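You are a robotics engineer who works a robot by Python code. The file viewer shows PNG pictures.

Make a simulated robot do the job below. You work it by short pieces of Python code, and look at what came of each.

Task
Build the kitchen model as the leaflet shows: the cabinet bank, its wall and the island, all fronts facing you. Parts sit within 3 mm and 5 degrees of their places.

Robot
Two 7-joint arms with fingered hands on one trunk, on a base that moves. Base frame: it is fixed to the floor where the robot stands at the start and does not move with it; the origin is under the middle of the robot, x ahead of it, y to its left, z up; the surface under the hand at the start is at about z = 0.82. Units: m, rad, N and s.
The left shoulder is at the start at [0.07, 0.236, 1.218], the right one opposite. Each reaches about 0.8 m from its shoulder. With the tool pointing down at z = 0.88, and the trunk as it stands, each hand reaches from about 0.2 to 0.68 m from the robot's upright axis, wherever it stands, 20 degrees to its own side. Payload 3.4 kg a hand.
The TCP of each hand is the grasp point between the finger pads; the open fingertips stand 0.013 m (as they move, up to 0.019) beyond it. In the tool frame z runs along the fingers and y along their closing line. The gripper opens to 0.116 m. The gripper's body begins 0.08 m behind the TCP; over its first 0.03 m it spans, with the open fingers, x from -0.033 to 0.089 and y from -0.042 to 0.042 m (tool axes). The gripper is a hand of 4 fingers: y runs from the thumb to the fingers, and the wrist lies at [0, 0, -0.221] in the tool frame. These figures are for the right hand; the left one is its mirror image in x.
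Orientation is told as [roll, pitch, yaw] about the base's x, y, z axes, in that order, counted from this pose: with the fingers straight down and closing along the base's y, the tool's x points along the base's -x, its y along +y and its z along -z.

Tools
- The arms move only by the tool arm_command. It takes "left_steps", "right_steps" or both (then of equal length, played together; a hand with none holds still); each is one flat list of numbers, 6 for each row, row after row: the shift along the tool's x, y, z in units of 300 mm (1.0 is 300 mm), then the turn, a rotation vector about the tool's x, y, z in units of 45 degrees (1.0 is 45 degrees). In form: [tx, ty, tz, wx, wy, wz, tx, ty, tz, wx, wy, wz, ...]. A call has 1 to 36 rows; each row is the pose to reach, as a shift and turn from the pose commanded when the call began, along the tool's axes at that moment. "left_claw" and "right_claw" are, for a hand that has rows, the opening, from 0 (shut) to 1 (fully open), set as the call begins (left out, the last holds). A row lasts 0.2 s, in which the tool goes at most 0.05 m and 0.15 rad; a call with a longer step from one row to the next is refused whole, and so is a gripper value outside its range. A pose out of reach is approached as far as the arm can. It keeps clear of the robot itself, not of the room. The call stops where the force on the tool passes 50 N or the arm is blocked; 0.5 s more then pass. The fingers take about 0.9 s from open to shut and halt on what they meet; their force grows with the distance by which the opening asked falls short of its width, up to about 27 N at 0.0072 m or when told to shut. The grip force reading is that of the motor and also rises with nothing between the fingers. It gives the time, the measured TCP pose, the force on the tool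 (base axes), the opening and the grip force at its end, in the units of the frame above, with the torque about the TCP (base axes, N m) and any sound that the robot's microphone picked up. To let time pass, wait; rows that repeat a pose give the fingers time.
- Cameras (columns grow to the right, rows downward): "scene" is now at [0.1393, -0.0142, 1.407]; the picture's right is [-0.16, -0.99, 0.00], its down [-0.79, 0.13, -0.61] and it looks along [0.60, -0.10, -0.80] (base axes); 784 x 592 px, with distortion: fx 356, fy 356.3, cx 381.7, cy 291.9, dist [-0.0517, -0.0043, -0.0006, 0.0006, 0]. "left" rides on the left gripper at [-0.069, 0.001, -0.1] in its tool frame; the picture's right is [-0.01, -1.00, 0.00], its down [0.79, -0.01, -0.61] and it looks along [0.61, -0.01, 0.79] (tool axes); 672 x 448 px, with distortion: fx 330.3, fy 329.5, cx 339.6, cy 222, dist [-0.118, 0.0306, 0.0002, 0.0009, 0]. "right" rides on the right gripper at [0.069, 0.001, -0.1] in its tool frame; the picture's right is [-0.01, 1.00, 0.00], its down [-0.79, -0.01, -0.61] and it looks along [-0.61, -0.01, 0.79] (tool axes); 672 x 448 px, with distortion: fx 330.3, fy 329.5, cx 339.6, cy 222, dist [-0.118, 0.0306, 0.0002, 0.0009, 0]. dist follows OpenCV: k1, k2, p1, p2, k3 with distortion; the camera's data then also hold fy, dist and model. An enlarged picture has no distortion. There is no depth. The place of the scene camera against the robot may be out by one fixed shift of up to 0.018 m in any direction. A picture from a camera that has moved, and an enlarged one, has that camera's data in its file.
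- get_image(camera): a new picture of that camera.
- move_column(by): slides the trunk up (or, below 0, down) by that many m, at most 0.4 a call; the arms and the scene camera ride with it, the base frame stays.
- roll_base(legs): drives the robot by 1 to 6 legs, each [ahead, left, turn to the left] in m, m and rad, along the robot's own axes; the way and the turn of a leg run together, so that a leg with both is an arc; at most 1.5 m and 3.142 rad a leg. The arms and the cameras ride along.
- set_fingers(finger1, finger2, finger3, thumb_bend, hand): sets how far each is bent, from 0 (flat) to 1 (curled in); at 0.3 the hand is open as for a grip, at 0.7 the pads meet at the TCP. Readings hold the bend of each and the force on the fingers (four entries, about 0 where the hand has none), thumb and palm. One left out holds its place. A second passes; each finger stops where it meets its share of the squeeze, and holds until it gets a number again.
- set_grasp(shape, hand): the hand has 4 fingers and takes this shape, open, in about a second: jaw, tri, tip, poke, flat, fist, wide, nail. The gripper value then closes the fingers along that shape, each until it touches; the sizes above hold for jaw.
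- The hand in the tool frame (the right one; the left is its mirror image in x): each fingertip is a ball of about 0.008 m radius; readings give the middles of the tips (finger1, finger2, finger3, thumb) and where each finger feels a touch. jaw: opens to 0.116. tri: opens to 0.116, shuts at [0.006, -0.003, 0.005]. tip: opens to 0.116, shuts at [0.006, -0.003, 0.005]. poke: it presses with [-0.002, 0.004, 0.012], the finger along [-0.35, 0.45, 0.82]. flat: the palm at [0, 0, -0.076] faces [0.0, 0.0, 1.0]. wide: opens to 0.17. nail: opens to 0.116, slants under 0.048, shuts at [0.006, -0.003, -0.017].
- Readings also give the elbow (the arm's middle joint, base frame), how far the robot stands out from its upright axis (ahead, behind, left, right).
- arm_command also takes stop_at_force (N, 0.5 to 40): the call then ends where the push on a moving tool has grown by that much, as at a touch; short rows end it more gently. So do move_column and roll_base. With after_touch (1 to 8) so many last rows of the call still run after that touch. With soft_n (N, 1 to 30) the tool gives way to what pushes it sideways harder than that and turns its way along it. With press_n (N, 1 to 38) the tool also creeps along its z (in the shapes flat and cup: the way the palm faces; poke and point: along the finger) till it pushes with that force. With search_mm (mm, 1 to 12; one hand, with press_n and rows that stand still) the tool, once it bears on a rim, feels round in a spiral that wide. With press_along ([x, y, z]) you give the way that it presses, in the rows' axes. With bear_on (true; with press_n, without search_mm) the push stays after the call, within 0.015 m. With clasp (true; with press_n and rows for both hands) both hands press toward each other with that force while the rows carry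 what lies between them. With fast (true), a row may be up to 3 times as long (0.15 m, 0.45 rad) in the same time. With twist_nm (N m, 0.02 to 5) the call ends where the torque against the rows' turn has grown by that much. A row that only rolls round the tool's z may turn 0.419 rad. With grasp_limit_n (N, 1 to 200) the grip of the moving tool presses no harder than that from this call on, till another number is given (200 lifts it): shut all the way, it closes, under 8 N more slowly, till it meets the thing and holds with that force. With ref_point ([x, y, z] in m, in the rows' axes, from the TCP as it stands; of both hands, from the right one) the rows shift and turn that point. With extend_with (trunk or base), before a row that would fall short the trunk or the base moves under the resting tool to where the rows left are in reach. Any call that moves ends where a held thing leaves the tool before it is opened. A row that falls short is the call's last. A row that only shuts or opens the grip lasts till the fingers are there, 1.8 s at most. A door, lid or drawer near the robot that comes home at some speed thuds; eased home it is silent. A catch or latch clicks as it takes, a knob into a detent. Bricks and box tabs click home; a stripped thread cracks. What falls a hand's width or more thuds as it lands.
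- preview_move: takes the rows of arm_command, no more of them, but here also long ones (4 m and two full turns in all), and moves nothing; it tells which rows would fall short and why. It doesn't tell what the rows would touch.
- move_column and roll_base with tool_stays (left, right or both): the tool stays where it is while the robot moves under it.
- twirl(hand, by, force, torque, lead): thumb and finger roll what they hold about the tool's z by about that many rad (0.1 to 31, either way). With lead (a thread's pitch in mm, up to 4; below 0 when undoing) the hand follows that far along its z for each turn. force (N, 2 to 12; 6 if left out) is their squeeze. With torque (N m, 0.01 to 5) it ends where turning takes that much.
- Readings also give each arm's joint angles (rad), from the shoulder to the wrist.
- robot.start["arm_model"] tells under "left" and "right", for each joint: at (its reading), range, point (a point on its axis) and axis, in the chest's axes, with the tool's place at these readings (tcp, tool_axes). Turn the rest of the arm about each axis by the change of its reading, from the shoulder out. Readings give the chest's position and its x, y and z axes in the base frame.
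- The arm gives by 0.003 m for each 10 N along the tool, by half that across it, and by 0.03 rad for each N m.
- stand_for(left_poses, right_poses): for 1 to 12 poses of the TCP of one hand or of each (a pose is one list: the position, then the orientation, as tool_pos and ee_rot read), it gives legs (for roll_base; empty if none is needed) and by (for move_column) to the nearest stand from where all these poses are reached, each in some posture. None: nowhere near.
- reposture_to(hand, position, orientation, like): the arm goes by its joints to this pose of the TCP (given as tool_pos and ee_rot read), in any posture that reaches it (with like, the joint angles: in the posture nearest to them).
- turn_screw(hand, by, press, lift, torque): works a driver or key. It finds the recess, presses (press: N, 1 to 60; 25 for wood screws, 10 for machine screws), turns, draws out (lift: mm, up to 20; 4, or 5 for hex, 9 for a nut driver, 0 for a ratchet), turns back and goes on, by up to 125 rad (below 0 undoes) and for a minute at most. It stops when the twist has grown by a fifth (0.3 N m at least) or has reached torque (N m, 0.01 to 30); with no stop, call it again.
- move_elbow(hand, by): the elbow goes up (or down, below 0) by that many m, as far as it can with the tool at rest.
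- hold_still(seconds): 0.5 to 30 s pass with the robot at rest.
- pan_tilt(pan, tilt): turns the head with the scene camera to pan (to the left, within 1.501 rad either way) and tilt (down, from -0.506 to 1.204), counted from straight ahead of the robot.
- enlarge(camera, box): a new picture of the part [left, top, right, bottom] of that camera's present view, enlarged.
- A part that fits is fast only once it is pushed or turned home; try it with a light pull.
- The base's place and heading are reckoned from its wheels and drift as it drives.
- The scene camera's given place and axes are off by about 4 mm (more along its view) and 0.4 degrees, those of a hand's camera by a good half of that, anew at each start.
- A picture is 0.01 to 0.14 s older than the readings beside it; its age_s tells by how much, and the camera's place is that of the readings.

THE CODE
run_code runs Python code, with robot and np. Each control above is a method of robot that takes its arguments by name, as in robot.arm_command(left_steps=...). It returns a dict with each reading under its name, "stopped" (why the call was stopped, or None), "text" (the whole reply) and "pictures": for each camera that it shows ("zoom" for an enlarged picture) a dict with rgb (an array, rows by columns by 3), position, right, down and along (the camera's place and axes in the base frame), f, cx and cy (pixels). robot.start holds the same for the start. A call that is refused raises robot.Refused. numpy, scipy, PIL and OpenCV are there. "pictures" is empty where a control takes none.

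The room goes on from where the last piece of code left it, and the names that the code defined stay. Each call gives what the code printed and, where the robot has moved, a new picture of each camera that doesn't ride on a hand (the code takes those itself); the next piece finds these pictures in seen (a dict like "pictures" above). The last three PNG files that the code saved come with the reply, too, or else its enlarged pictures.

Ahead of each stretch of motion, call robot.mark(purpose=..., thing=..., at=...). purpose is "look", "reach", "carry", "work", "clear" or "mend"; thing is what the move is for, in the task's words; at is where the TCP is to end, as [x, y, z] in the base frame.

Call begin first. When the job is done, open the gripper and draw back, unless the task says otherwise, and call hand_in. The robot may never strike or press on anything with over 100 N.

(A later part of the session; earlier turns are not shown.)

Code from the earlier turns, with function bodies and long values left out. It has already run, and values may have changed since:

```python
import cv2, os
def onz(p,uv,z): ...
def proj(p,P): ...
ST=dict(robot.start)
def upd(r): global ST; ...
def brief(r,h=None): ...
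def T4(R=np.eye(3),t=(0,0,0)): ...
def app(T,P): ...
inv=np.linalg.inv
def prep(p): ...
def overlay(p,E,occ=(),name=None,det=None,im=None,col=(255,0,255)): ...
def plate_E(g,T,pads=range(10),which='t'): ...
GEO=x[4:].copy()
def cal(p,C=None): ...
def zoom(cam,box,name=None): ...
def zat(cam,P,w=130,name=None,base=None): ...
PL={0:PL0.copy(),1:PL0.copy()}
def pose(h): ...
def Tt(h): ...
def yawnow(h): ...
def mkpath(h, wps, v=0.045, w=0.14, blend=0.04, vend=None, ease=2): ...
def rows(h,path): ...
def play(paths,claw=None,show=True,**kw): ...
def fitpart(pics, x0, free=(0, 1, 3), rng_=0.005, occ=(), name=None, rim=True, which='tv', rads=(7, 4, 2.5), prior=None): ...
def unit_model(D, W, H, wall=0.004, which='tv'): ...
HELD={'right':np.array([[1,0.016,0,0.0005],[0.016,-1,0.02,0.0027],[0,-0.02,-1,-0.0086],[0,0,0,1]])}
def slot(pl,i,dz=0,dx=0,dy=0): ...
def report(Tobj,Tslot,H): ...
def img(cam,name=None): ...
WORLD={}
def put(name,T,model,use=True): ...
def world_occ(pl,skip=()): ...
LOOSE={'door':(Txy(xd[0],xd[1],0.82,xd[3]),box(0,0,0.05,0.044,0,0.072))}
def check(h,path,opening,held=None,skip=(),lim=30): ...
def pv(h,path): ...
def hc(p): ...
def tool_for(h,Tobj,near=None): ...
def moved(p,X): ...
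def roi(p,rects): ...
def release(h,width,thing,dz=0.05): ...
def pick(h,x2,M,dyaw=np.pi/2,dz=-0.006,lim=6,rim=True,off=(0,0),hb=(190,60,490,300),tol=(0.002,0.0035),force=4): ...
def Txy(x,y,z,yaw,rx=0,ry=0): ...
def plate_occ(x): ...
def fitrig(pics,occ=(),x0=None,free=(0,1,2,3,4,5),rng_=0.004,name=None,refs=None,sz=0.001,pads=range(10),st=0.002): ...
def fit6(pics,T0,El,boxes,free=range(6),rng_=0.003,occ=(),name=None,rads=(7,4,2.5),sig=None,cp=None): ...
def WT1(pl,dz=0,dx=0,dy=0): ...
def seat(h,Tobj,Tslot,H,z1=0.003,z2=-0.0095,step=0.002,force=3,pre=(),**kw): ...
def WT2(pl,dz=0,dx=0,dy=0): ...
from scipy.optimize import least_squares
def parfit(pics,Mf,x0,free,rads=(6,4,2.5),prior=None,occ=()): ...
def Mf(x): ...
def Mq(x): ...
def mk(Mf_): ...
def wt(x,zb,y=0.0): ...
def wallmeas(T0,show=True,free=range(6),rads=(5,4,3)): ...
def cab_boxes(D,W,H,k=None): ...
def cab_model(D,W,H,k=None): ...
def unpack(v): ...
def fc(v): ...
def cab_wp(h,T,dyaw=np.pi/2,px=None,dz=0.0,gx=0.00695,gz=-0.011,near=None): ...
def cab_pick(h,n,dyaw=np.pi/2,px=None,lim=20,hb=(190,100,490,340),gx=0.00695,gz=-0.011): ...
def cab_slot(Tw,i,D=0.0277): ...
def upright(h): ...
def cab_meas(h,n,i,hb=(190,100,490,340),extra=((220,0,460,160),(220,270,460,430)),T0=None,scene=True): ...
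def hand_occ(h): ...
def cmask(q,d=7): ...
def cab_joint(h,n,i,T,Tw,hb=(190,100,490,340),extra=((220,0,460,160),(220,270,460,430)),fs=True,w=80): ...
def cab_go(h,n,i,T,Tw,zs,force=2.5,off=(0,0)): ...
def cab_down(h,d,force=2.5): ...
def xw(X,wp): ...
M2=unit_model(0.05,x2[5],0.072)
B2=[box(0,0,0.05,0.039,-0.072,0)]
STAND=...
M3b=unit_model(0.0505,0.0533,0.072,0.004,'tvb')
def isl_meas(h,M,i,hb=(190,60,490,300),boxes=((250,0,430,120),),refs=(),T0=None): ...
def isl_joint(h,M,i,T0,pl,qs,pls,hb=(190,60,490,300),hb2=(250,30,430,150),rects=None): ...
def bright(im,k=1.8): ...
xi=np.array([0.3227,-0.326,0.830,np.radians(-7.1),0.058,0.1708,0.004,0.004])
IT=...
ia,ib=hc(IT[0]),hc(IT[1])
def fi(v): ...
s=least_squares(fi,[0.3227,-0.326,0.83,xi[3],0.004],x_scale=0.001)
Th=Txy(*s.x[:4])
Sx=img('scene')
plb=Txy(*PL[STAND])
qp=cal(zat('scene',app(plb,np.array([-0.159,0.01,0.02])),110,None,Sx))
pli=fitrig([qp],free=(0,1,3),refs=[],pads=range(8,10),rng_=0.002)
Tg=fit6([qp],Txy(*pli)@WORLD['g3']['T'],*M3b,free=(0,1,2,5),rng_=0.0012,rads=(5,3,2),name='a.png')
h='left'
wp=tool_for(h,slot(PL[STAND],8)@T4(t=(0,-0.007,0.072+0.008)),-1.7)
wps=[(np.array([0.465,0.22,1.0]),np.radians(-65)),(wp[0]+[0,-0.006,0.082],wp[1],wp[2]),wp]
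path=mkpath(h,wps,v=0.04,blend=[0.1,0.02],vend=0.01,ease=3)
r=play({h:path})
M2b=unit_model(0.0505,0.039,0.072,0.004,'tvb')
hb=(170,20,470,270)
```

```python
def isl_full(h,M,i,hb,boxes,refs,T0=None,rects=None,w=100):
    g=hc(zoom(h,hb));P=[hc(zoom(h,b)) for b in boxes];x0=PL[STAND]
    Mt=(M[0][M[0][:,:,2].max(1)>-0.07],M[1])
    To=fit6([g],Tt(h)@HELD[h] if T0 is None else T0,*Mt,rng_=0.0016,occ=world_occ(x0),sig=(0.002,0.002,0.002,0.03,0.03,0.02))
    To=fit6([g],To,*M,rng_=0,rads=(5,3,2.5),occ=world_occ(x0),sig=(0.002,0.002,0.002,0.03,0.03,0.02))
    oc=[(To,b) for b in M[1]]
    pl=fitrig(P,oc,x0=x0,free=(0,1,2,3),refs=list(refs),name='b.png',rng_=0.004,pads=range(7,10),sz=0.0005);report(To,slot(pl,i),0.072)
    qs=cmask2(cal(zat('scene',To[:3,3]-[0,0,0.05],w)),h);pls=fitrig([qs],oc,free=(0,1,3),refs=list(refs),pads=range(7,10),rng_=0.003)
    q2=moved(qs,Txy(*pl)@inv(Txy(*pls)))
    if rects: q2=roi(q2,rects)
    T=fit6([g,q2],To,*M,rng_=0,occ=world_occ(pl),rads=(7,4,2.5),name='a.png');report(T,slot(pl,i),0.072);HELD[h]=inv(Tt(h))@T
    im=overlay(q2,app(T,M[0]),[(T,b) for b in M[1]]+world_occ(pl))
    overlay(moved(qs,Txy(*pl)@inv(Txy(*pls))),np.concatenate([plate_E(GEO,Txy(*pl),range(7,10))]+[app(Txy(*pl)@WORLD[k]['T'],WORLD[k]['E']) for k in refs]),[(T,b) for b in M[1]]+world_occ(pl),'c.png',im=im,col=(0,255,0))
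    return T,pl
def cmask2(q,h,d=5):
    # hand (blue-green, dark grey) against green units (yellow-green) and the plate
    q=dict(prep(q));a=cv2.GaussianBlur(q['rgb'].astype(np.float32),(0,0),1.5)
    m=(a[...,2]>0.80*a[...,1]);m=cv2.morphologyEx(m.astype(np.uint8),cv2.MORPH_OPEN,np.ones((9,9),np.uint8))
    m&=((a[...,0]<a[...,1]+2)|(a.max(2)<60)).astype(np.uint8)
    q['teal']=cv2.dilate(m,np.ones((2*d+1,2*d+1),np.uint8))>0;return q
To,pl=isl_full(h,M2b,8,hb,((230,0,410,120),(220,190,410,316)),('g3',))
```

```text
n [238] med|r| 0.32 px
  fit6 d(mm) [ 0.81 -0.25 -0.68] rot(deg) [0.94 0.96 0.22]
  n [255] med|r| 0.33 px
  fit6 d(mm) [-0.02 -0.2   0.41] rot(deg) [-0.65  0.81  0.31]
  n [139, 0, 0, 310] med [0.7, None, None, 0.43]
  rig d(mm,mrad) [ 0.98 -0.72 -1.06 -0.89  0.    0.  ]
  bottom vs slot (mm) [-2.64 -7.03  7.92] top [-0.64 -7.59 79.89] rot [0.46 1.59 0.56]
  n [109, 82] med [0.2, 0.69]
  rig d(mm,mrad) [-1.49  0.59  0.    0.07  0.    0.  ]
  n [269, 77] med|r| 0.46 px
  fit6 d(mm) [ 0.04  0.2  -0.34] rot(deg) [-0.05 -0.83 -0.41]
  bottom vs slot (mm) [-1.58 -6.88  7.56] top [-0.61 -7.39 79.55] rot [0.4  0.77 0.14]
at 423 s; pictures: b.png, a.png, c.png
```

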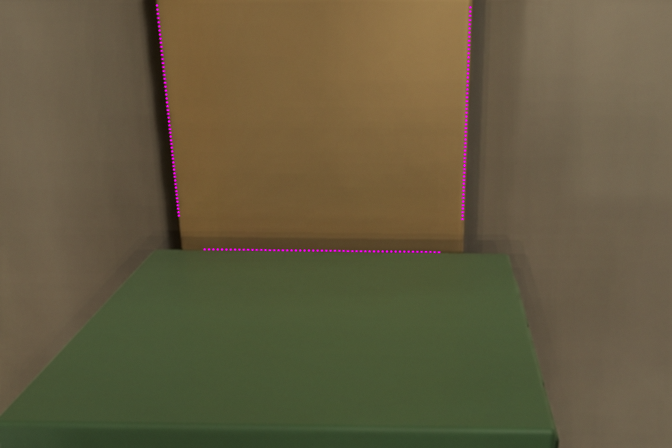

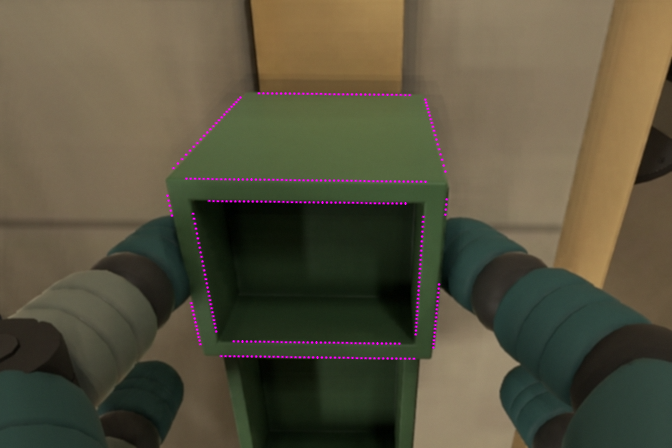

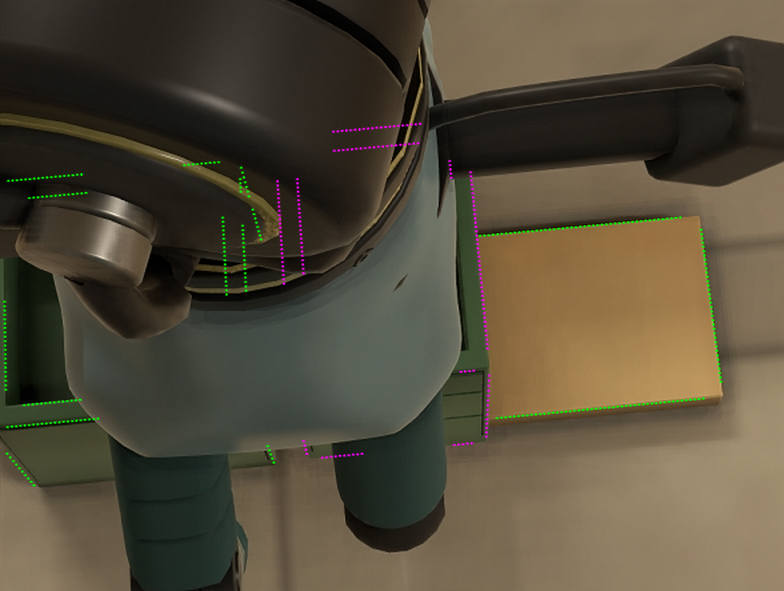

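```python
r=seat(h,To,slot(pl,8,dx=0.00025,dy=-0.0001),0.072,z1=0.003,z2=-0.0095,pre=[(0,-0.002,0.005)])
To,pl=isl_full(h,M2b,8,hb,((230,0,410,120),(220,190,410,316)),('g3',))
```

```text
left pos [0.3827 0.0706 0.9047] rot [  0.5  -0.5 -97.7] F [-1.4, -0.3, 2.7] open 0.0458 gf 8.1 elb [0.483, 0.3429, 1.2201] q [1.262, 0.347, -1.974, 2.112, -2.11, 1.309, -1.262]
t 425.1 stopped None base [0.1286, 0.0826, -0.115] chest [0.1283, 0.08, 1.3093] {'left_touch': [[-0.0186, 0.0359, 0.0073], None, None, [-0.0183, -0.0156, 0.0088]], "left joints allow a turn about the tool's z of": [1.92, -4.887]}
sank 15.6 of 17.3 mm
  n [232] med|r| 0.61 px
  fit6 d(mm) [-0. -0.  0.] rot(deg) [ 0. -0.  0.]
  n [264] med|r| 0.25 px
  fit6 d(mm) [-0.01  0.57 -0.51] rot(deg) [-0.26  0.21  0.08]
  n [99, 0, 0, 400] med [0.13, None, None, 0.33]
  rig d(mm,mrad) [ 0.61 -1.35 -0.85  0.53  0.    0.  ]
  bottom vs slot (mm) [-0.18 -0.27 -8.48] top [ 0.62  0.34 63.51] rot [-0.48  0.64 -0.27]
  n [140, 87] med [0.25, 0.88]
  rig d(mm,mrad) [-1.47  0.68  0.    0.2   0.    0.  ]
  n [270, 98] med|r| 0.38 px
  fit6 d(mm) [-0.07 -0.75  0.76] rot(deg) [ 0.54 -0.22  0.15]
  bottom vs slot (mm) [ 0.03 -0.34 -7.72] top [ 0.56 -0.41 64.28] rot [ 0.06  0.42 -0.12]
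at 425 s; pictures: scene, b.png, a.png, c.png
```

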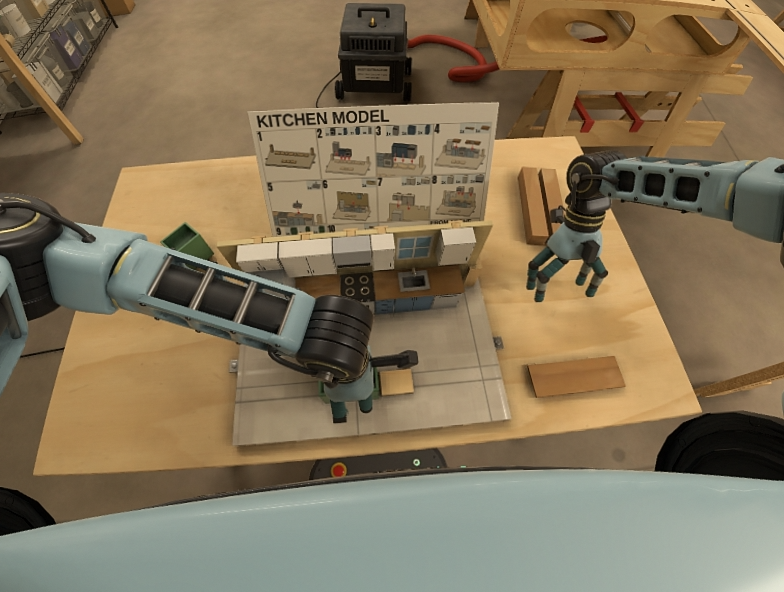

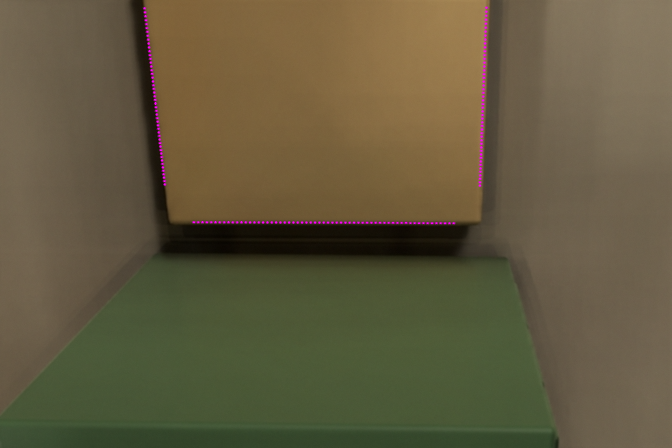

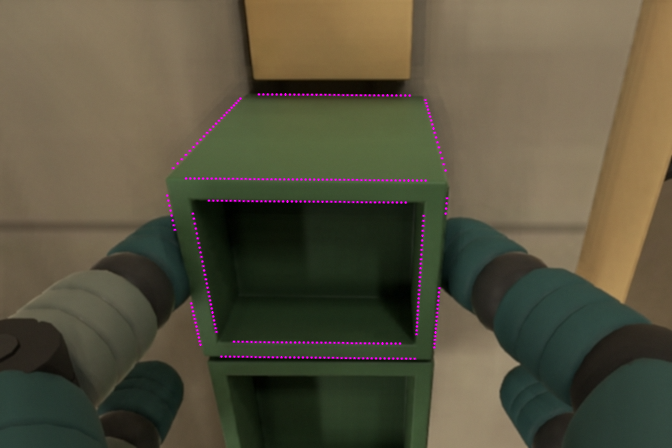

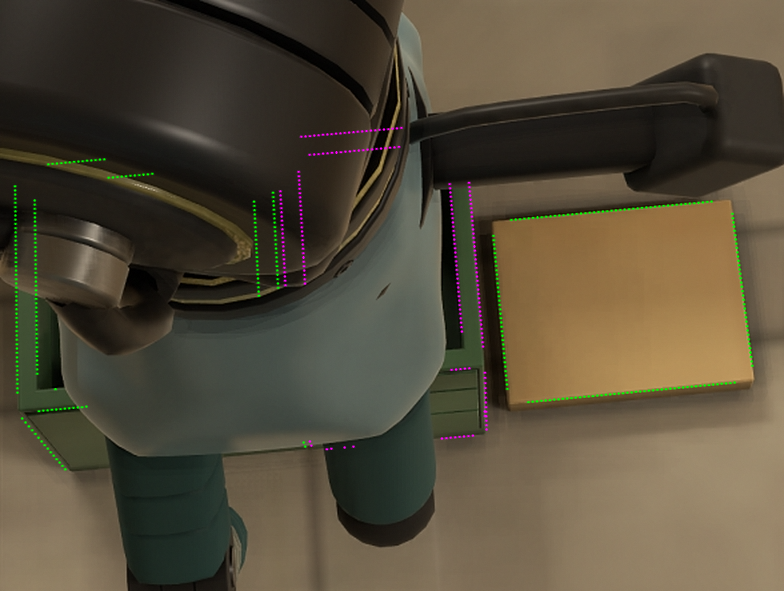

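```python
import inspect
brief(ST) if 'stopped' in ST else None
print(ST['left_fingertips'])
S=img('scene','a.png');img('left','b.png')
```

```text
left pos [0.3827 0.0706 0.9047] rot [  0.5  -0.5 -97.7] F [-1.4, -0.3, 2.7] open 0.0458 gf 8.1 elb [0.483, 0.3429, 1.2201] q [1.262, 0.347, -1.974, 2.112, -2.11, 1.309, -1.262]
right pos [ 0.4808 -0.348   0.8684] rot [  0.2 -24.9 173. ] F [0.6, -0.1, 0.3] open 0.0828 gf 0.1 elb [0.327, -0.377, 1.2541] q [1.356, 0.88, -2.07, 1.197, -1.316, 1.321, -1.316]
t 425.1 stopped None base [0.1286, 0.0826, -0.115] chest [0.1283, 0.08, 1.3093] {"right joints allow a turn about the tool's z of": [4.363, -1.571], 'left_mean force': [-0.05, -0.09, -0.45], 'right_mean force': [0.1, -0.04, -0.11], 'right_touch': [[0.0196, 0.0263, 0.0042], [-0.0184, 0.0253, 0.0046], [-0.019, -0.0246, 0.0039], [0.018, -0.0243, 0.0042]], 'stopped in row 9 (right hand)': "the force on the tool changed by as much as was asked; the commanded pose now lies on the row's line, as far along as the tool got", "left joints allow a turn about the tool's z of": [1.92, -4.887], 'left_touch': [[-0.0186, 0.0359, 0.0073], None, None, [-0.0183, -0.0156, 0.0088]], 'stopped in row 10 (left hand)': "the force on the tool changed by as much as was asked; the commanded pose now lies on the row's line, as far along as the tool got", 'stopped in row 4 (left hand)': "the force on the tool changed by as much as was asked; the commanded pose now lies on the row's line, as far along as the tool got", 'stopped in row 10 (right hand)': "the force on the tool changed by as much as was asked; the commanded pose now lies on the row's line, as far along as the tool got", 'left hand out of reach, approached as far as the arm can': 'row 5 (row 5: joint 4 at its end (1 is at the shoulder); short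 by 0.015 m and 0.087 rad)', 'stopped in row 8 (right hand)': "the force on the tool changed by as much as was asked; the commanded pose now lies on the row's line, as far along as the tool got", 'stopped in row 3 (right hand)': 'the held thing left the tool; the commanded pose is now the measured one', 'stopped in row 6 (right hand)': "the force on the tool changed by as much as was asked; the commanded pose now lies on the row's line, as far along as the tool got", 'stopped in row 7 (right hand)': "the force on the tool changed by as much as was asked; the commanded pose now lies on the row's line, as far along as the tool got", 'stopped in row 6 (left hand)': "the force on the tool changed by as much as was asked; the commanded pose now lies on the row's line, as far along as the tool got"}
[[-0.0187, 0.0397, 0.0079], [0.0182, 0.0541, 0.0053], [0.0188, -0.0424, 0.0053], [-0.0192, -0.0211, 0.0084]]
at 425 s; pictures: a.png, b.png
```

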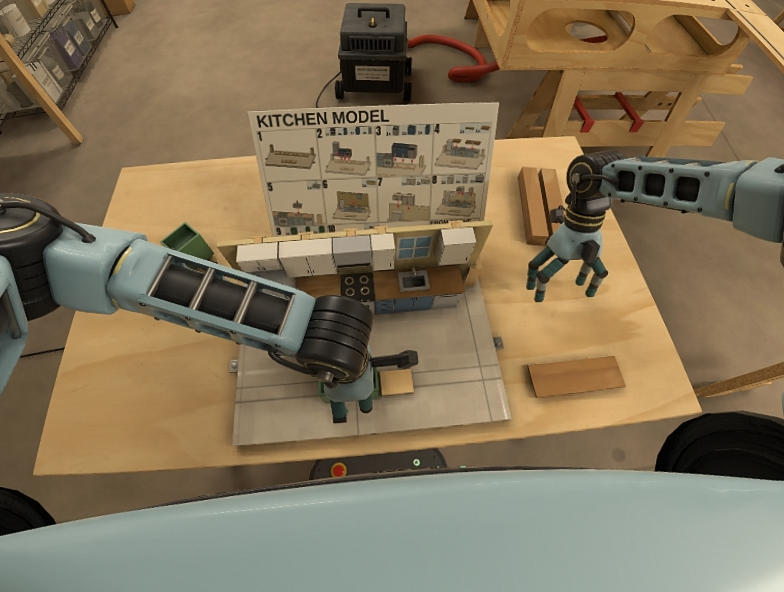

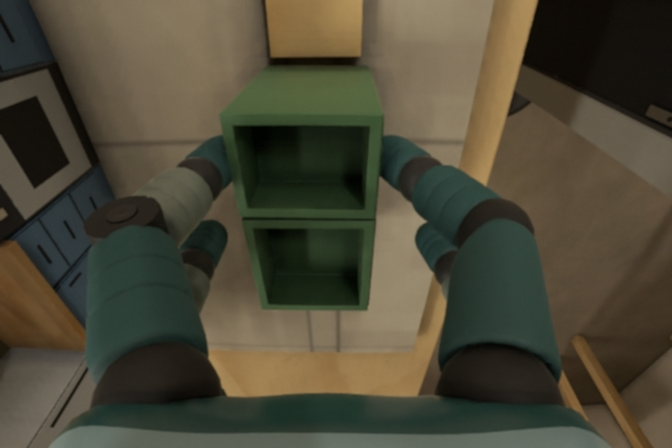

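```python
r=release('left',0.095,'island drawer unit');brief(r,'left');print(r['left_fingertips'])
put('g2',slot(np.zeros(4),8)@T4(t=(0,0,0.0637)),M2)
p,_=pose('left')
yg=np.radians(38.2-90)
wps=[(p+[0,0,0.05],yawnow('left')),((0.465,0.225,0.985),np.radians(-85)),((0.60,0.34,0.975),np.radians(-65)),((0.7408,0.3604,0.925),yg)]
path=mkpath('left',wps,blend=(0.02,0.06,0.06),vend=0.015)
check('left',path,0.095);pv('left',path)
full=path+[(np.array([0.7408,0.3604,0.8855]),path[-1][1])]
r=robot.preview_move(left_steps=rows('left',full));print(r['text'][:600])
img('left','b.png')
```

```text
left pos [0.3837 0.0708 0.9039] rot [  0.5  -0.5 -97.7] F [-0.1, 0.0, -0.4] open 0.096 gf 0.1 elb [0.483, 0.3429, 1.2201] q [1.262, 0.347, -1.976, 2.11, -2.114, 1.307, -1.264]
t 426.9 stopped None base [0.1286, 0.0826, -0.115] chest [0.1283, 0.0801, 1.3093] {'left_mean force': [-0.07, -0.05, 0.43], 'right_mean force': [-0.09, -0.02, 0.12], "left joints allow a turn about the tool's z of": [1.92, -4.887]}
[[-0.0187, 0.0551, 0.0044], [0.0191, 0.0563, 0.0045], [0.0187, -0.0559, 0.0054], [-0.0182, -0.0562, 0.0045]]
  clearances {'hand-g3': (13.7, 0), 'hand-g2': (13.4, 0), 'hand-fridge': (7.7, 5), 'hand-w_small': (25.5, 6), 'hand-wall1': (29.5, 7)}
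  17 rows: every row is in reach
every row is in reach
left fingertips at the last pose, as now bent (base frame): [[0.794, 0.381, 0.882], [0.771, 0.411, 0.882], [0.683, 0.342, 0.881], [0.706, 0.312, 0.881]]
at 427 s; pictures: scene, b.png
```

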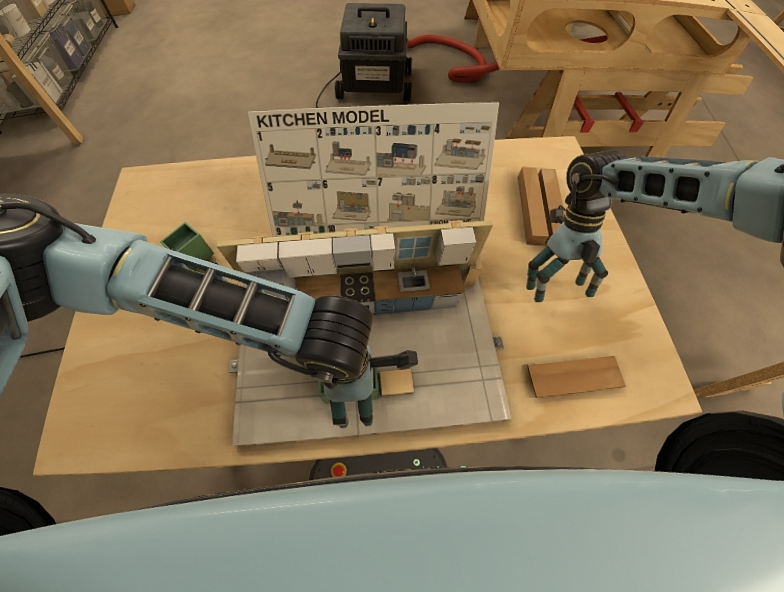

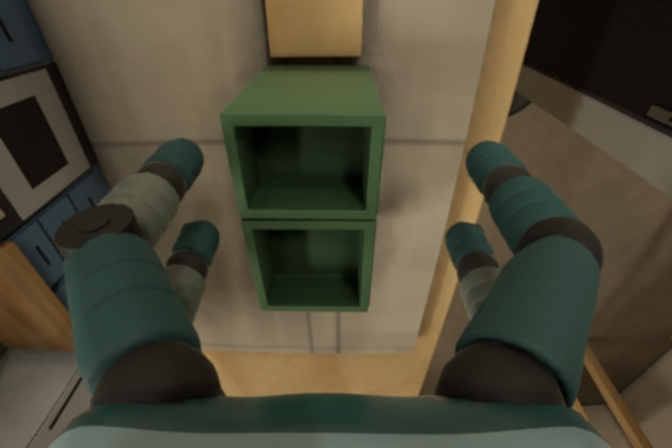

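```python
g=hc(zoom('left',(190,40,490,330)));P=[hc(zoom('left',(250,0,430,120)))]
pl=fitrig(P+[g],[],x0=PL[10],free=(0,1,2,3),refs=['g3'],rng_=0.004,pads=range(7,10),sz=0.0005)
T=fit6([g],slot(pl,8)@T4(t=(0,0,0.0637)),*M2,rng_=0,occ=[o for o in plate_occ(np.r_[pl])],name='a.png',sig=(0.002,0.002,0.002,0.03,0.03,0.02));report(T,slot(pl,8),0.072)
p,_=pose('left')
wps=[(p+[0,0,0.05],yawnow('left')),((0.44,0.25,0.985),np.radians(-85)),((0.60,0.36,0.975),np.radians(-65)),((0.7408,0.3604,0.925),yg)]
path=mkpath('left',wps,blend=(0.02,0.06,0.06),vend=0.015)
cl=check('left',path,0.095);ok=pv('left',path)
```

```text
n [100, 28, 0, 185] med [0.22, 0.31, None, 0.26]
  rig d(mm,mrad) [ 1.57 -1.56 -0.78 -0.33  0.    0.  ]
  n [232] med|r| 0.27 px
  fit6 d(mm) [-0.04 -0.29  0.53] rot(deg) [-0.04 -0.07 -0.17]
  bottom vs slot (mm) [ 0.05 -0.33 -7.77] top [-0.04 -0.29 64.23] rot [-0.04 -0.07 -0.17]
  clearances {'hand-g3': (13.8, 0), 'hand-g2': (13.5, 0)}
  17 rows: every row is in reach
at 427 s; pictures: scene, a.png
```

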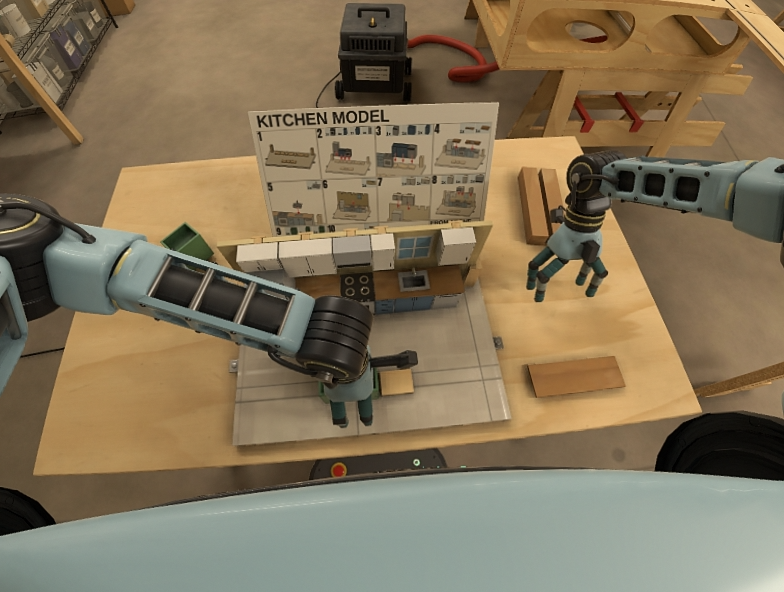

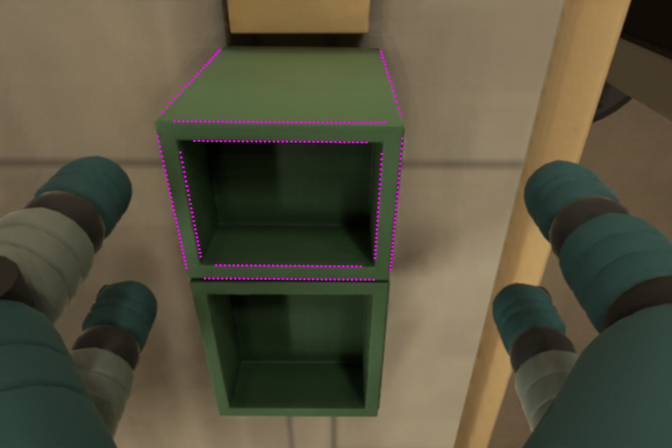

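```python
robot.mark(purpose="reach",thing="island double-door unit",at=[0.7408,0.3604,0.8855])
r=play({'left':path},{'left':0.085})
img('left','b.png')
G=zat('left',np.array([0.7408,0.3604,0.875]),230)
x1=fitpart([hc(G)],[0.7408,0.3604,0.892,np.radians(218.2),0.050,0.064,0.072,0.004],free=(0,1,3),name='a.png')
x1b=fitpart([hc(G)],x1,free=(0,1,3,4,5),rng_=0)
```

```text
left pos [0.7385 0.363  0.926 ] rot [  0.   -0.1 -51.9] F [-0.3, -0.3, -0.6] open 0.085 gf 0.1 elb [0.4612, 0.4398, 1.258] q [1.396, 0.709, -1.831, 0.962, -1.463, 1.183, -2.11]
t 430.8 stopped None base [0.1286, 0.0826, -0.115] chest [0.1289, 0.0813, 1.3061] {"left joints allow a turn about the tool's z of": [0.873, -5.061]}
  n [417] med|r| 0.44 px
xy 0.7431 0.3601 top 0.8920 yaw 218.40 D 0.0500 W 0.0640 H 0.0720 wall 0.0040
  n [428] med|r| 0.35 px
xy 0.7430 0.3600 top 0.8920 yaw 218.37 D 0.0503 W 0.0640 H 0.0720 wall 0.0040
at 431 s; pictures: scene, b.png, a.png
```

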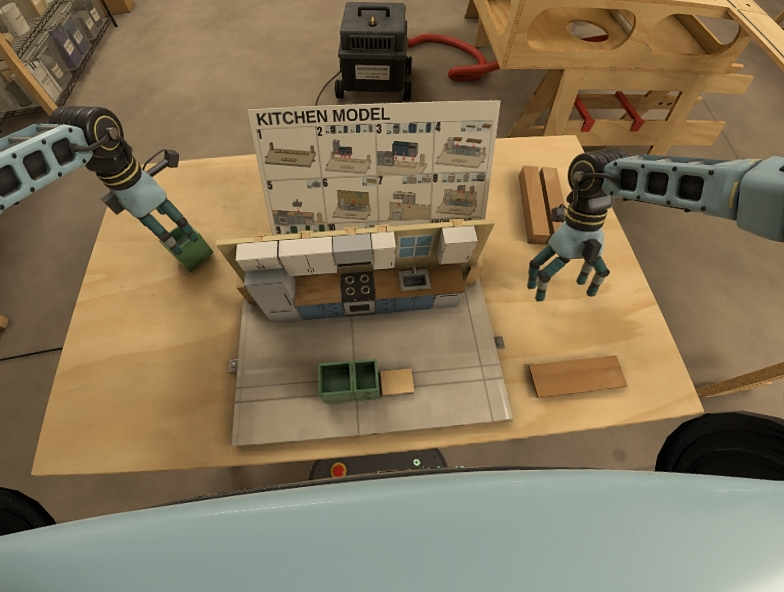

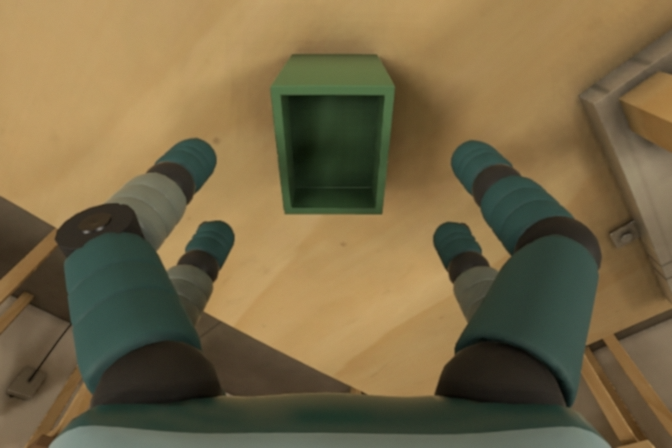

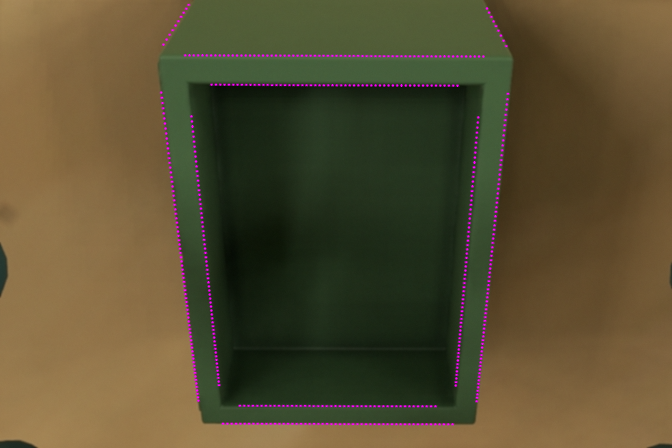

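```python
M1=unit_model(0.050,0.064,0.072);M1b=unit_model(0.050,0.064,0.072,which='tvb')
ZI=zat('scene',app(Txy(*PL[10]),np.array([-0.159,0.0,0.03])),150,name='c.png')
ok=pick('left',x1,M1,dyaw=np.pi/2,dz=-0.0065,lim=8)
```

```text
left pos [0.7429 0.3588 0.8858] rot [  0.1  -0.2 -51.3] F [-0.3, 1.1, -0.2] open 0.085 gf 0.2 elb [0.4688, 0.4113, 1.2353] q [1.3, 0.606, -1.817, 0.785, -1.443, 1.126, -2.169]
t 433.6 stopped None base [0.1286, 0.0826, -0.115] chest [0.1291, 0.0812, 1.3061] {"left joints allow a turn about the tool's z of": [0.698, -5.236]}
  n [350] med|r| 0.36 px
  fit6 d(mm) [1.18 0.32 0.53] rot(deg) [ 0.    0.   -0.03]
  in tool [ 0.0005 -0.0002 -0.0067] leaflet 0.216
left pos [0.7428 0.3588 0.8857] rot [ -0.1  -0.2 -51.3] F [-0.2, 0.1, 0.2] open 0.0442 gf 8.2 elb [0.4636, 0.4129, 1.2366] q [1.3, 0.606, -1.817, 0.785, -1.443, 1.126, -2.169]
t 435.7 stopped None base [0.1286, 0.0826, -0.115] chest [0.1292, 0.0813, 1.3061] {'left_mean force': [0.09, -0.23, 0.04], 'left_touch': [[-0.02, 0.0272, 0.0046], [0.0178, 0.0254, 0.0053], [0.0191, -0.0244, 0.0052], [-0.018, -0.0237, 0.0043]], 'right_mean force': [0.08, -0.17, 0.14], "left joints allow a turn about the tool's z of": [0.698, -5.236]}
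[6.6, 7.1, 6.4, 0.1, 7.3, 0.1] [[-0.0197, 0.0334, 0.0052], [0.0191, 0.0306, 0.0052], [0.0196, -0.0301, 0.0054], [-0.0192, -0.0293, 0.0036]]
  n [316] med|r| 0.34 px
  fit6 d(mm) [-2.35 -0.16 -0.11] rot(deg) [ 0.07 -0.18  2.44]
[[-0.0365 -0.9993 -0.0027  0.0006]
 [-0.9993  0.0365  0.0022  0.0022]
 [-0.0021  0.0028 -1.     -0.0067]
 [ 0.      0.      0.      1.    ]]
at 436 s; pictures: scene, c.png, a.png, b.png
```

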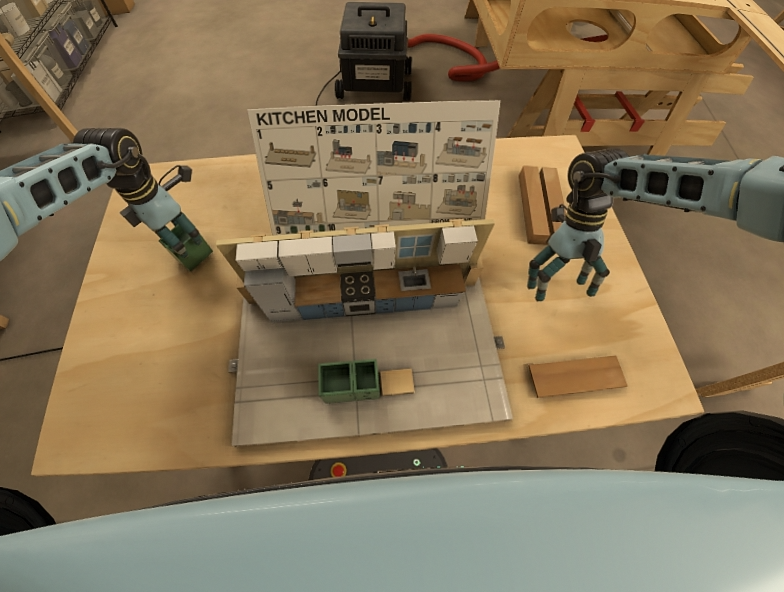

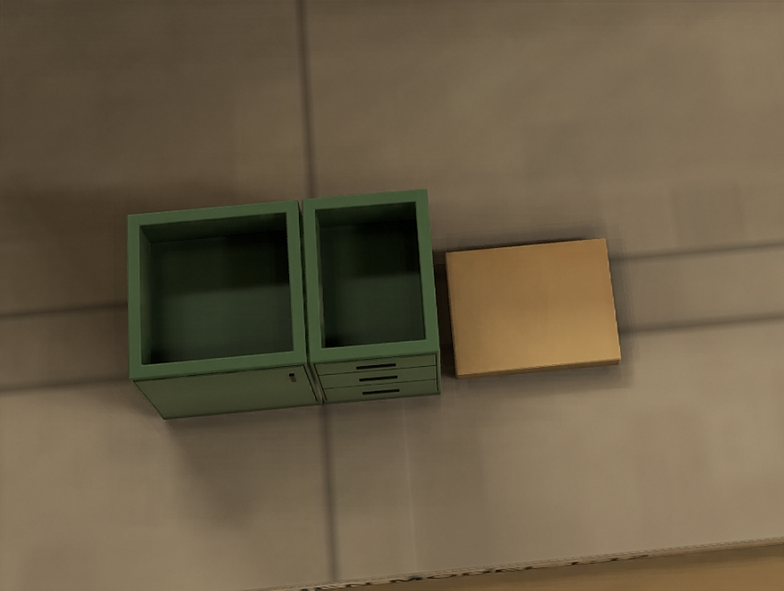

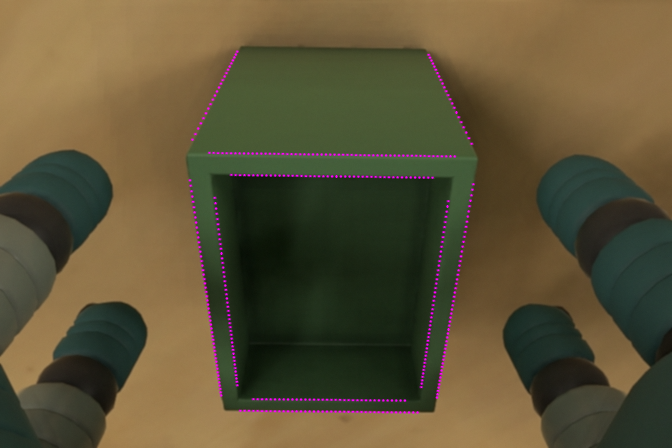

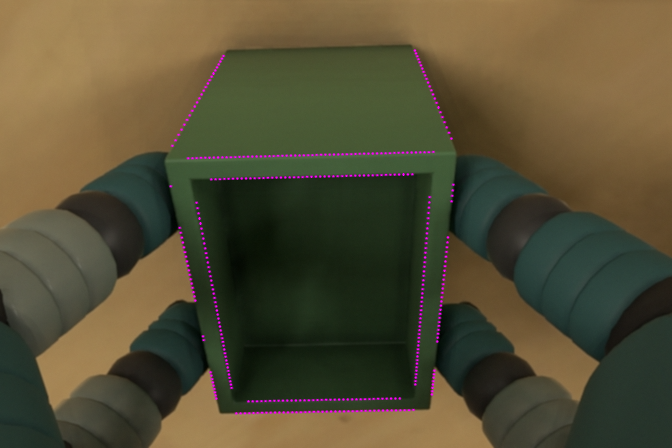

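```python
LOOSE.pop('g1',None)
Tdes=slot(PL[10],9,dy=-0.019)@T4(t=(0,0,0.072+0.008))
wp=tool_for('left',Tdes,near=np.radians(83));print(wp,np.degrees(wp[1]))
p,_=pose('left');y0=yawnow('left');print(np.degrees(y0))
wps=[(p+[0,0,0.05],y0),((0.60,0.38,0.965),np.radians(-15)),((0.43,0.27,1.0),np.radians(35)),(np.r_[wp[0][:2],1.0],wp[1],wp[2]),wp]
path=mkpath('left',wps,blend=(0.025,0.06,0.06,0.025),vend=0.012)
cl=check('left',path,0.05,(HELD['left'],M1[1]));ok=pv('left',path)
```

```text
(array([ 0.383 , -0.0188,  0.9195]), np.float64(1.4071606296674155), array([0.0031, 0.0017, 0.    ])) 80.62436517691432
-51.27972266420868
  clearances {'held-table': (8.6, 0), 'held-g3': (24.7, 16), 'held-g2': (18.6, 20), 'hand-g2': (24.2, 24), 'held-plate': (16.0, 24)}
  25 rows: left hand would fall short: row 13 (row 13: joint 4 at its end (1 is at the shoulder); short by 0.01 m and 0.035 rad; another posture of the arm reaches the last pose; with extend_with the robot looks for a place from which the rows are in reach)
at 436 s; pictures: scene
```

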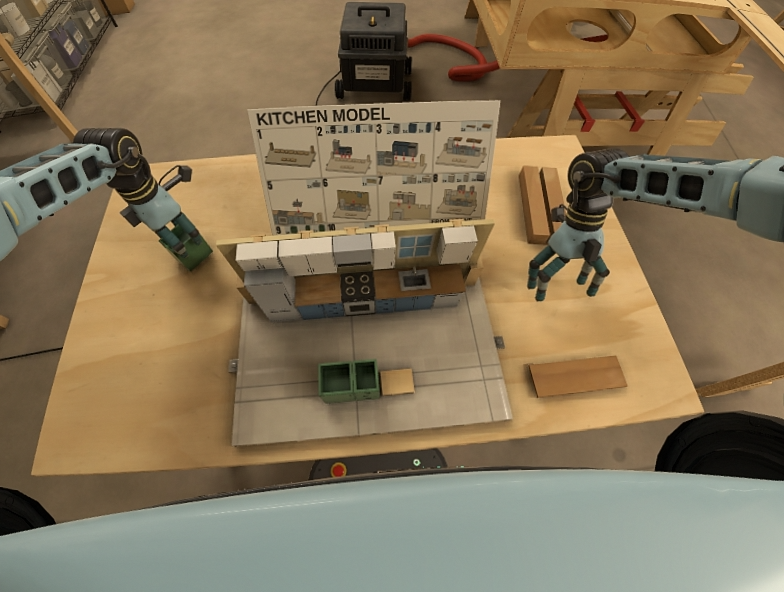

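```python
for w2,w3,w4 in [((0.60,0.38,0.95),(0.455,0.26,0.965),(0.425,0.13,0.998)),((0.60,0.38,0.95),(0.465,0.245,0.975),(0.43,0.12,0.998)),((0.60,0.38,0.94),(0.45,0.26,0.95),(0.43,0.14,0.998))]:
    wps=[(p+[0,0,0.045],y0),(w2,np.radians(-15)),(w3,np.radians(25)),(w4,np.radians(55)),(np.r_[wp[0][:2],0.998],wp[1],wp[2]),wp]
    path=mkpath('left',wps,blend=(0.025,0.06,0.06,0.05,0.025),vend=0.012)
    cl=check('left',path,0.05,(HELD['left'],M1[1]));ok=pv('left',path)
    if ok and min(v[0] for k,v in cl.items() if 'table' not in k)>12: break
```

```text
clearances {'held-table': (8.7, 0), 'held-g3': (14.7, 13), 'held-g2': (17.7, 19), 'hand-g2': (24.2, 23), 'held-plate': (16.0, 23)}
  24 rows: every row is in reach
at 436 s; pictures: scene
```

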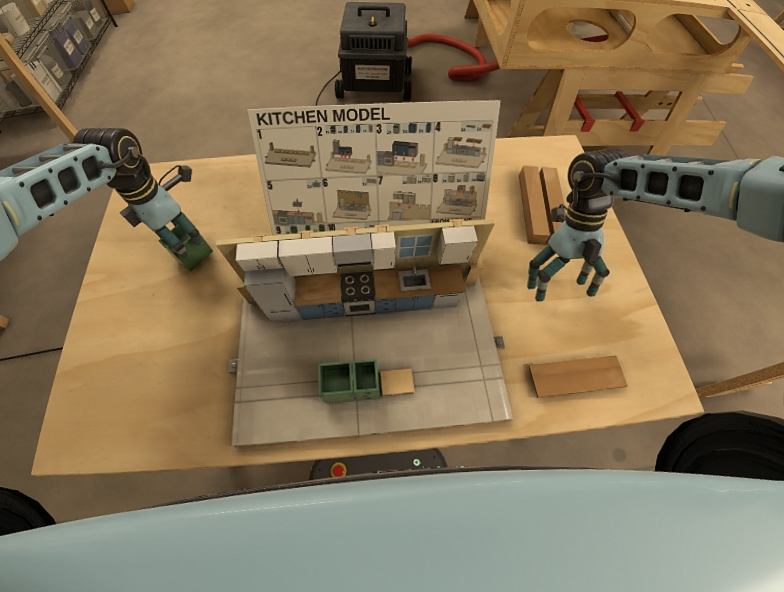

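```python
wps=[(p+[0,0,0.045],y0),((0.60,0.38,0.95),np.radians(-15)),((0.46,0.26,0.972),np.radians(25)),((0.435,0.135,1.004),np.radians(55)),(np.r_[wp[0][:2],1.0],wp[1],wp[2]),wp]
path2=mkpath('left',wps,blend=(0.025,0.06,0.06,0.05,0.025),vend=0.012)
cl=check('left',path2,0.05,(HELD['left'],M1[1]));ok=pv('left',path2)
if ok and not any('fridge' in k and v[0]<15 for k,v in cl.items()): path=path2
robot.mark(purpose="carry",thing="island double-door unit",at=[0.385,0.0,0.904])
r=play({'left':path})
img('left','b.png');zat('scene',wp[0]-[0,0,0.05],130,name='a.png')
```

```text
clearances {'held-table': (8.7, 0), 'held-g3': (23.3, 13), 'held-g2': (18.8, 19), 'hand-g2': (24.2, 23), 'held-plate': (16.0, 23)}
  24 rows: every row is in reach
left pos [ 0.383  -0.0186  0.917 ] rot [ 0.  -0.4 80.5] F [-0.1, 0.5, -1.9] open 0.0444 gf 8.0 elb [0.4778, 0.2643, 1.2059] q [1.239, 0.044, -1.859, 1.829, -1.977, 1.386, 1.824]
t 441.8 stopped None base [0.1286, 0.0826, -0.115] chest [0.1281, 0.0803, 1.3062] {'left_touch': [[-0.0192, 0.0269, 0.0036], [0.0175, 0.0261, 0.0047], [0.019, -0.0234, 0.0044], [-0.0175, -0.0227, 0.0042]], "left joints allow a turn about the tool's z of": [4.887, -1.745]}
at 442 s; pictures: scene, b.png, a.png
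```

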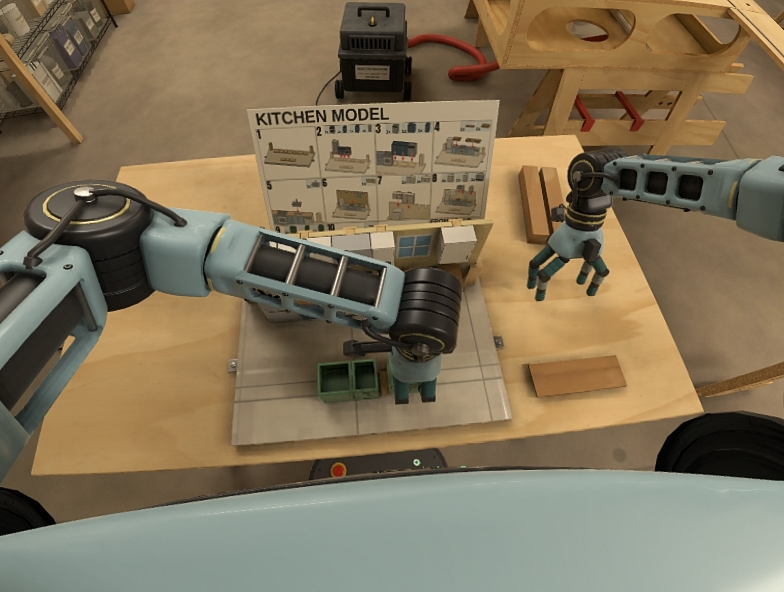

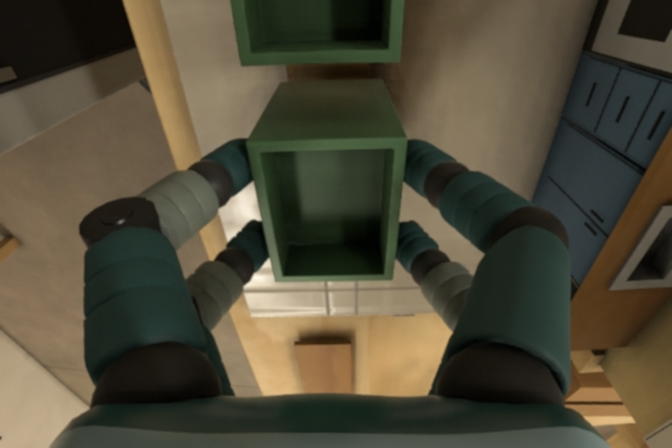

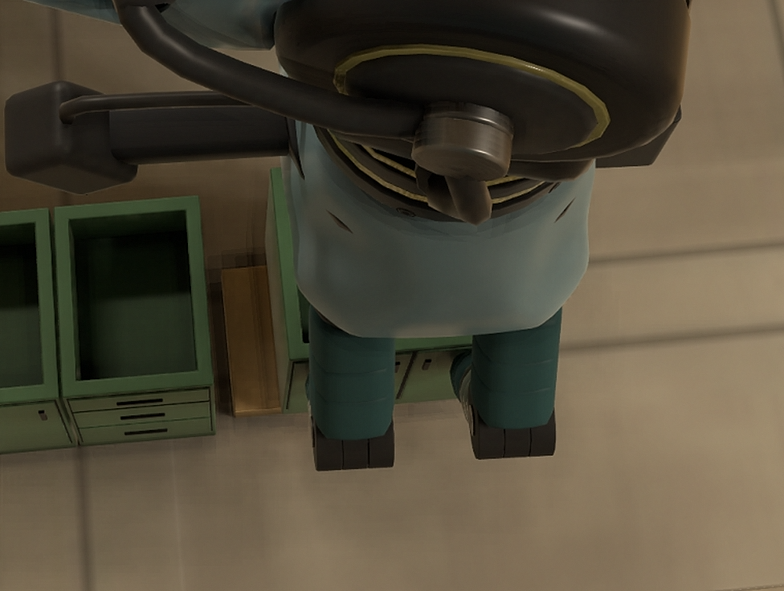

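```python
WORLD['g2']['T']=slot(np.zeros(4),8,dy=-0.0002)@T4(t=(0,0,0.0638))
T,pl=isl_full('left',M1b,9,(170,60,490,300),((215,0,425,140),),('g3','g2'),w=130)
print(pl,HELD['left'])
```

```text
n [321] med|r| 0.83 px
  fit6 d(mm) [ 0. -0.  0.] rot(deg) [ 0. -0. -0.]
  n [357] med|r| 0.53 px
  fit6 d(mm) [0.17 0.06 0.22] rot(deg) [ 0.34 -0.12 -0.01]
  n [4, 269] med [1.01, 0.51]
  rig d(mm,mrad) [-1.62 -4.59  0.03 -3.15  0.    0.  ]
  bottom vs slot (mm) [  1.71 -13.78   5.66] top [  1.39 -14.5   77.66] rot [ 0.58 -0.26  0.04]
  n [31, 312] med [0.55, 0.54]
  rig d(mm,mrad) [-1.45  0.01  0.   -5.1   0.    0.  ]
  n [355, 169] med|r| 0.62 px
  fit6 d(mm) [ 0.08 -0.01  0.04] rot(deg) [0.08 0.12 0.06]
  bottom vs slot (mm) [  1.64 -13.7    5.7 ] top [  1.47 -14.52  77.7 ] rot [ 0.65 -0.14  0.1 ]
[ 0.5453  0.0215  0.8463 -0.1303  0.      0.    ] [[-0.0373 -0.9993  0.0044  0.0006]
 [-0.9993  0.0373  0.0019  0.0019]
 [-0.0021 -0.0044 -1.     -0.007 ]
 [ 0.      0.      0.      1.    ]]
at 442 s; pictures: b.png, a.png, c.png
```

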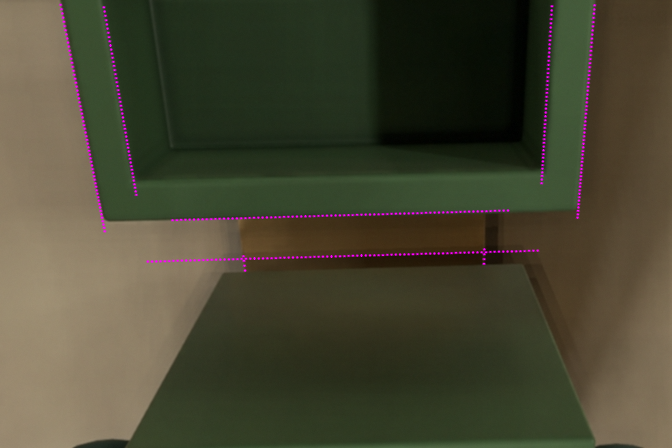

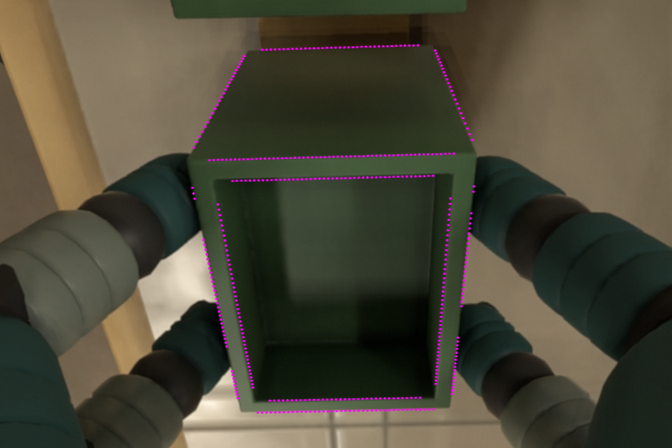

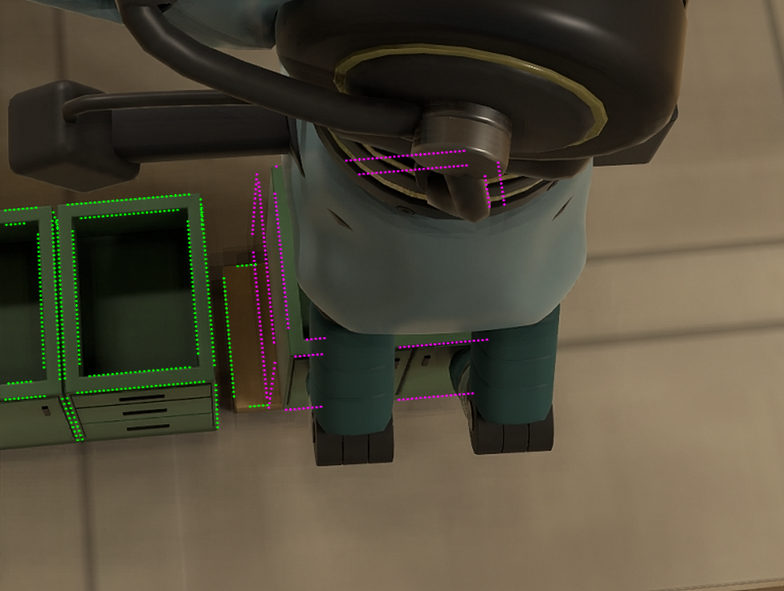

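```python
def isl_full2(h,M,i,hb,boxes,refs,x0,w=130):
    g=hc(zoom(h,hb));P=[hc(zoom(h,b)) for b in boxes]
    To=fit6([g],Tt(h)@HELD[h],*M,rng_=0,rads=(5,3,2.5),occ=world_occ(x0),sig=(0.002,0.002,0.002,0.03,0.03,0.02))
    oc=[(To,b) for b in M[1]]
    pl=fitrig(P,oc,x0=x0,free=(0,1,2,3),refs=list(refs),name='b.png',rng_=0.0015,pads=range(7,10),sz=0.0005);report(To,slot(pl,i),0.072)
    qs=cmask2(cal(zat('scene',To[:3,3]-[0,0,0.05],w)),h);pls=fitrig([qs],oc,free=(0,1,3),refs=list(refs),pads=range(7,10),rng_=0.003)
    q2=moved(qs,Txy(*pl)@inv(Txy(*pls)))
    T=fit6([g,q2],To,*M,rng_=0,occ=world_occ(pl),rads=(7,4,2.5),name='a.png');report(T,slot(pl,i),0.072)
    im=overlay(q2,app(T,M[0]),[(T,b) for b in M[1]]+world_occ(pl))
    overlay(q2,np.concatenate([plate_E(GEO,Txy(*pl),range(7,10))]+[app(Txy(*pl)@WORLD[k]['T'],WORLD[k]['E']) for k in refs]),[(T,b) for b in M[1]]+world_occ(pl),'c.png',im=im,col=(0,255,0))
    return T,pl,To
T,pl,To=isl_full2('left',M1b,9,(170,60,490,300),((215,0,425,140),),('g3','g2'),PL[10]+[-0.001,-0.0006,0,-0.002])
```

```text
n [358] med|r| 0.54 px
  fit6 d(mm) [-0.08  0.01 -0.04] rot(deg) [-0.08 -0.12 -0.06]
  n [19, 244] med [0.7, 0.29]
  rig d(mm,mrad) [-0.18 -0.79  0.05 -5.49  0.    0.  ]
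  bottom vs slot (mm) [  1.97 -17.69   5.65] top [  1.66 -18.42  77.64] rot [ 0.57 -0.25  0.29]
  n [31, 313] med [0.56, 0.55]
  rig d(mm,mrad) [-1.45  0.03  0.   -5.    0.    0.  ]
  n [360, 154] med|r| 0.57 px
  fit6 d(mm) [ 0.04 -0.05 -0.08] rot(deg) [-0.01  0.18 -0.09]
  bottom vs slot (mm) [  1.78 -17.76   5.57] top [  1.69 -18.47  77.56] rot [ 0.56 -0.07  0.2 ]
at 442 s; pictures: b.png, a.png, c.png
```

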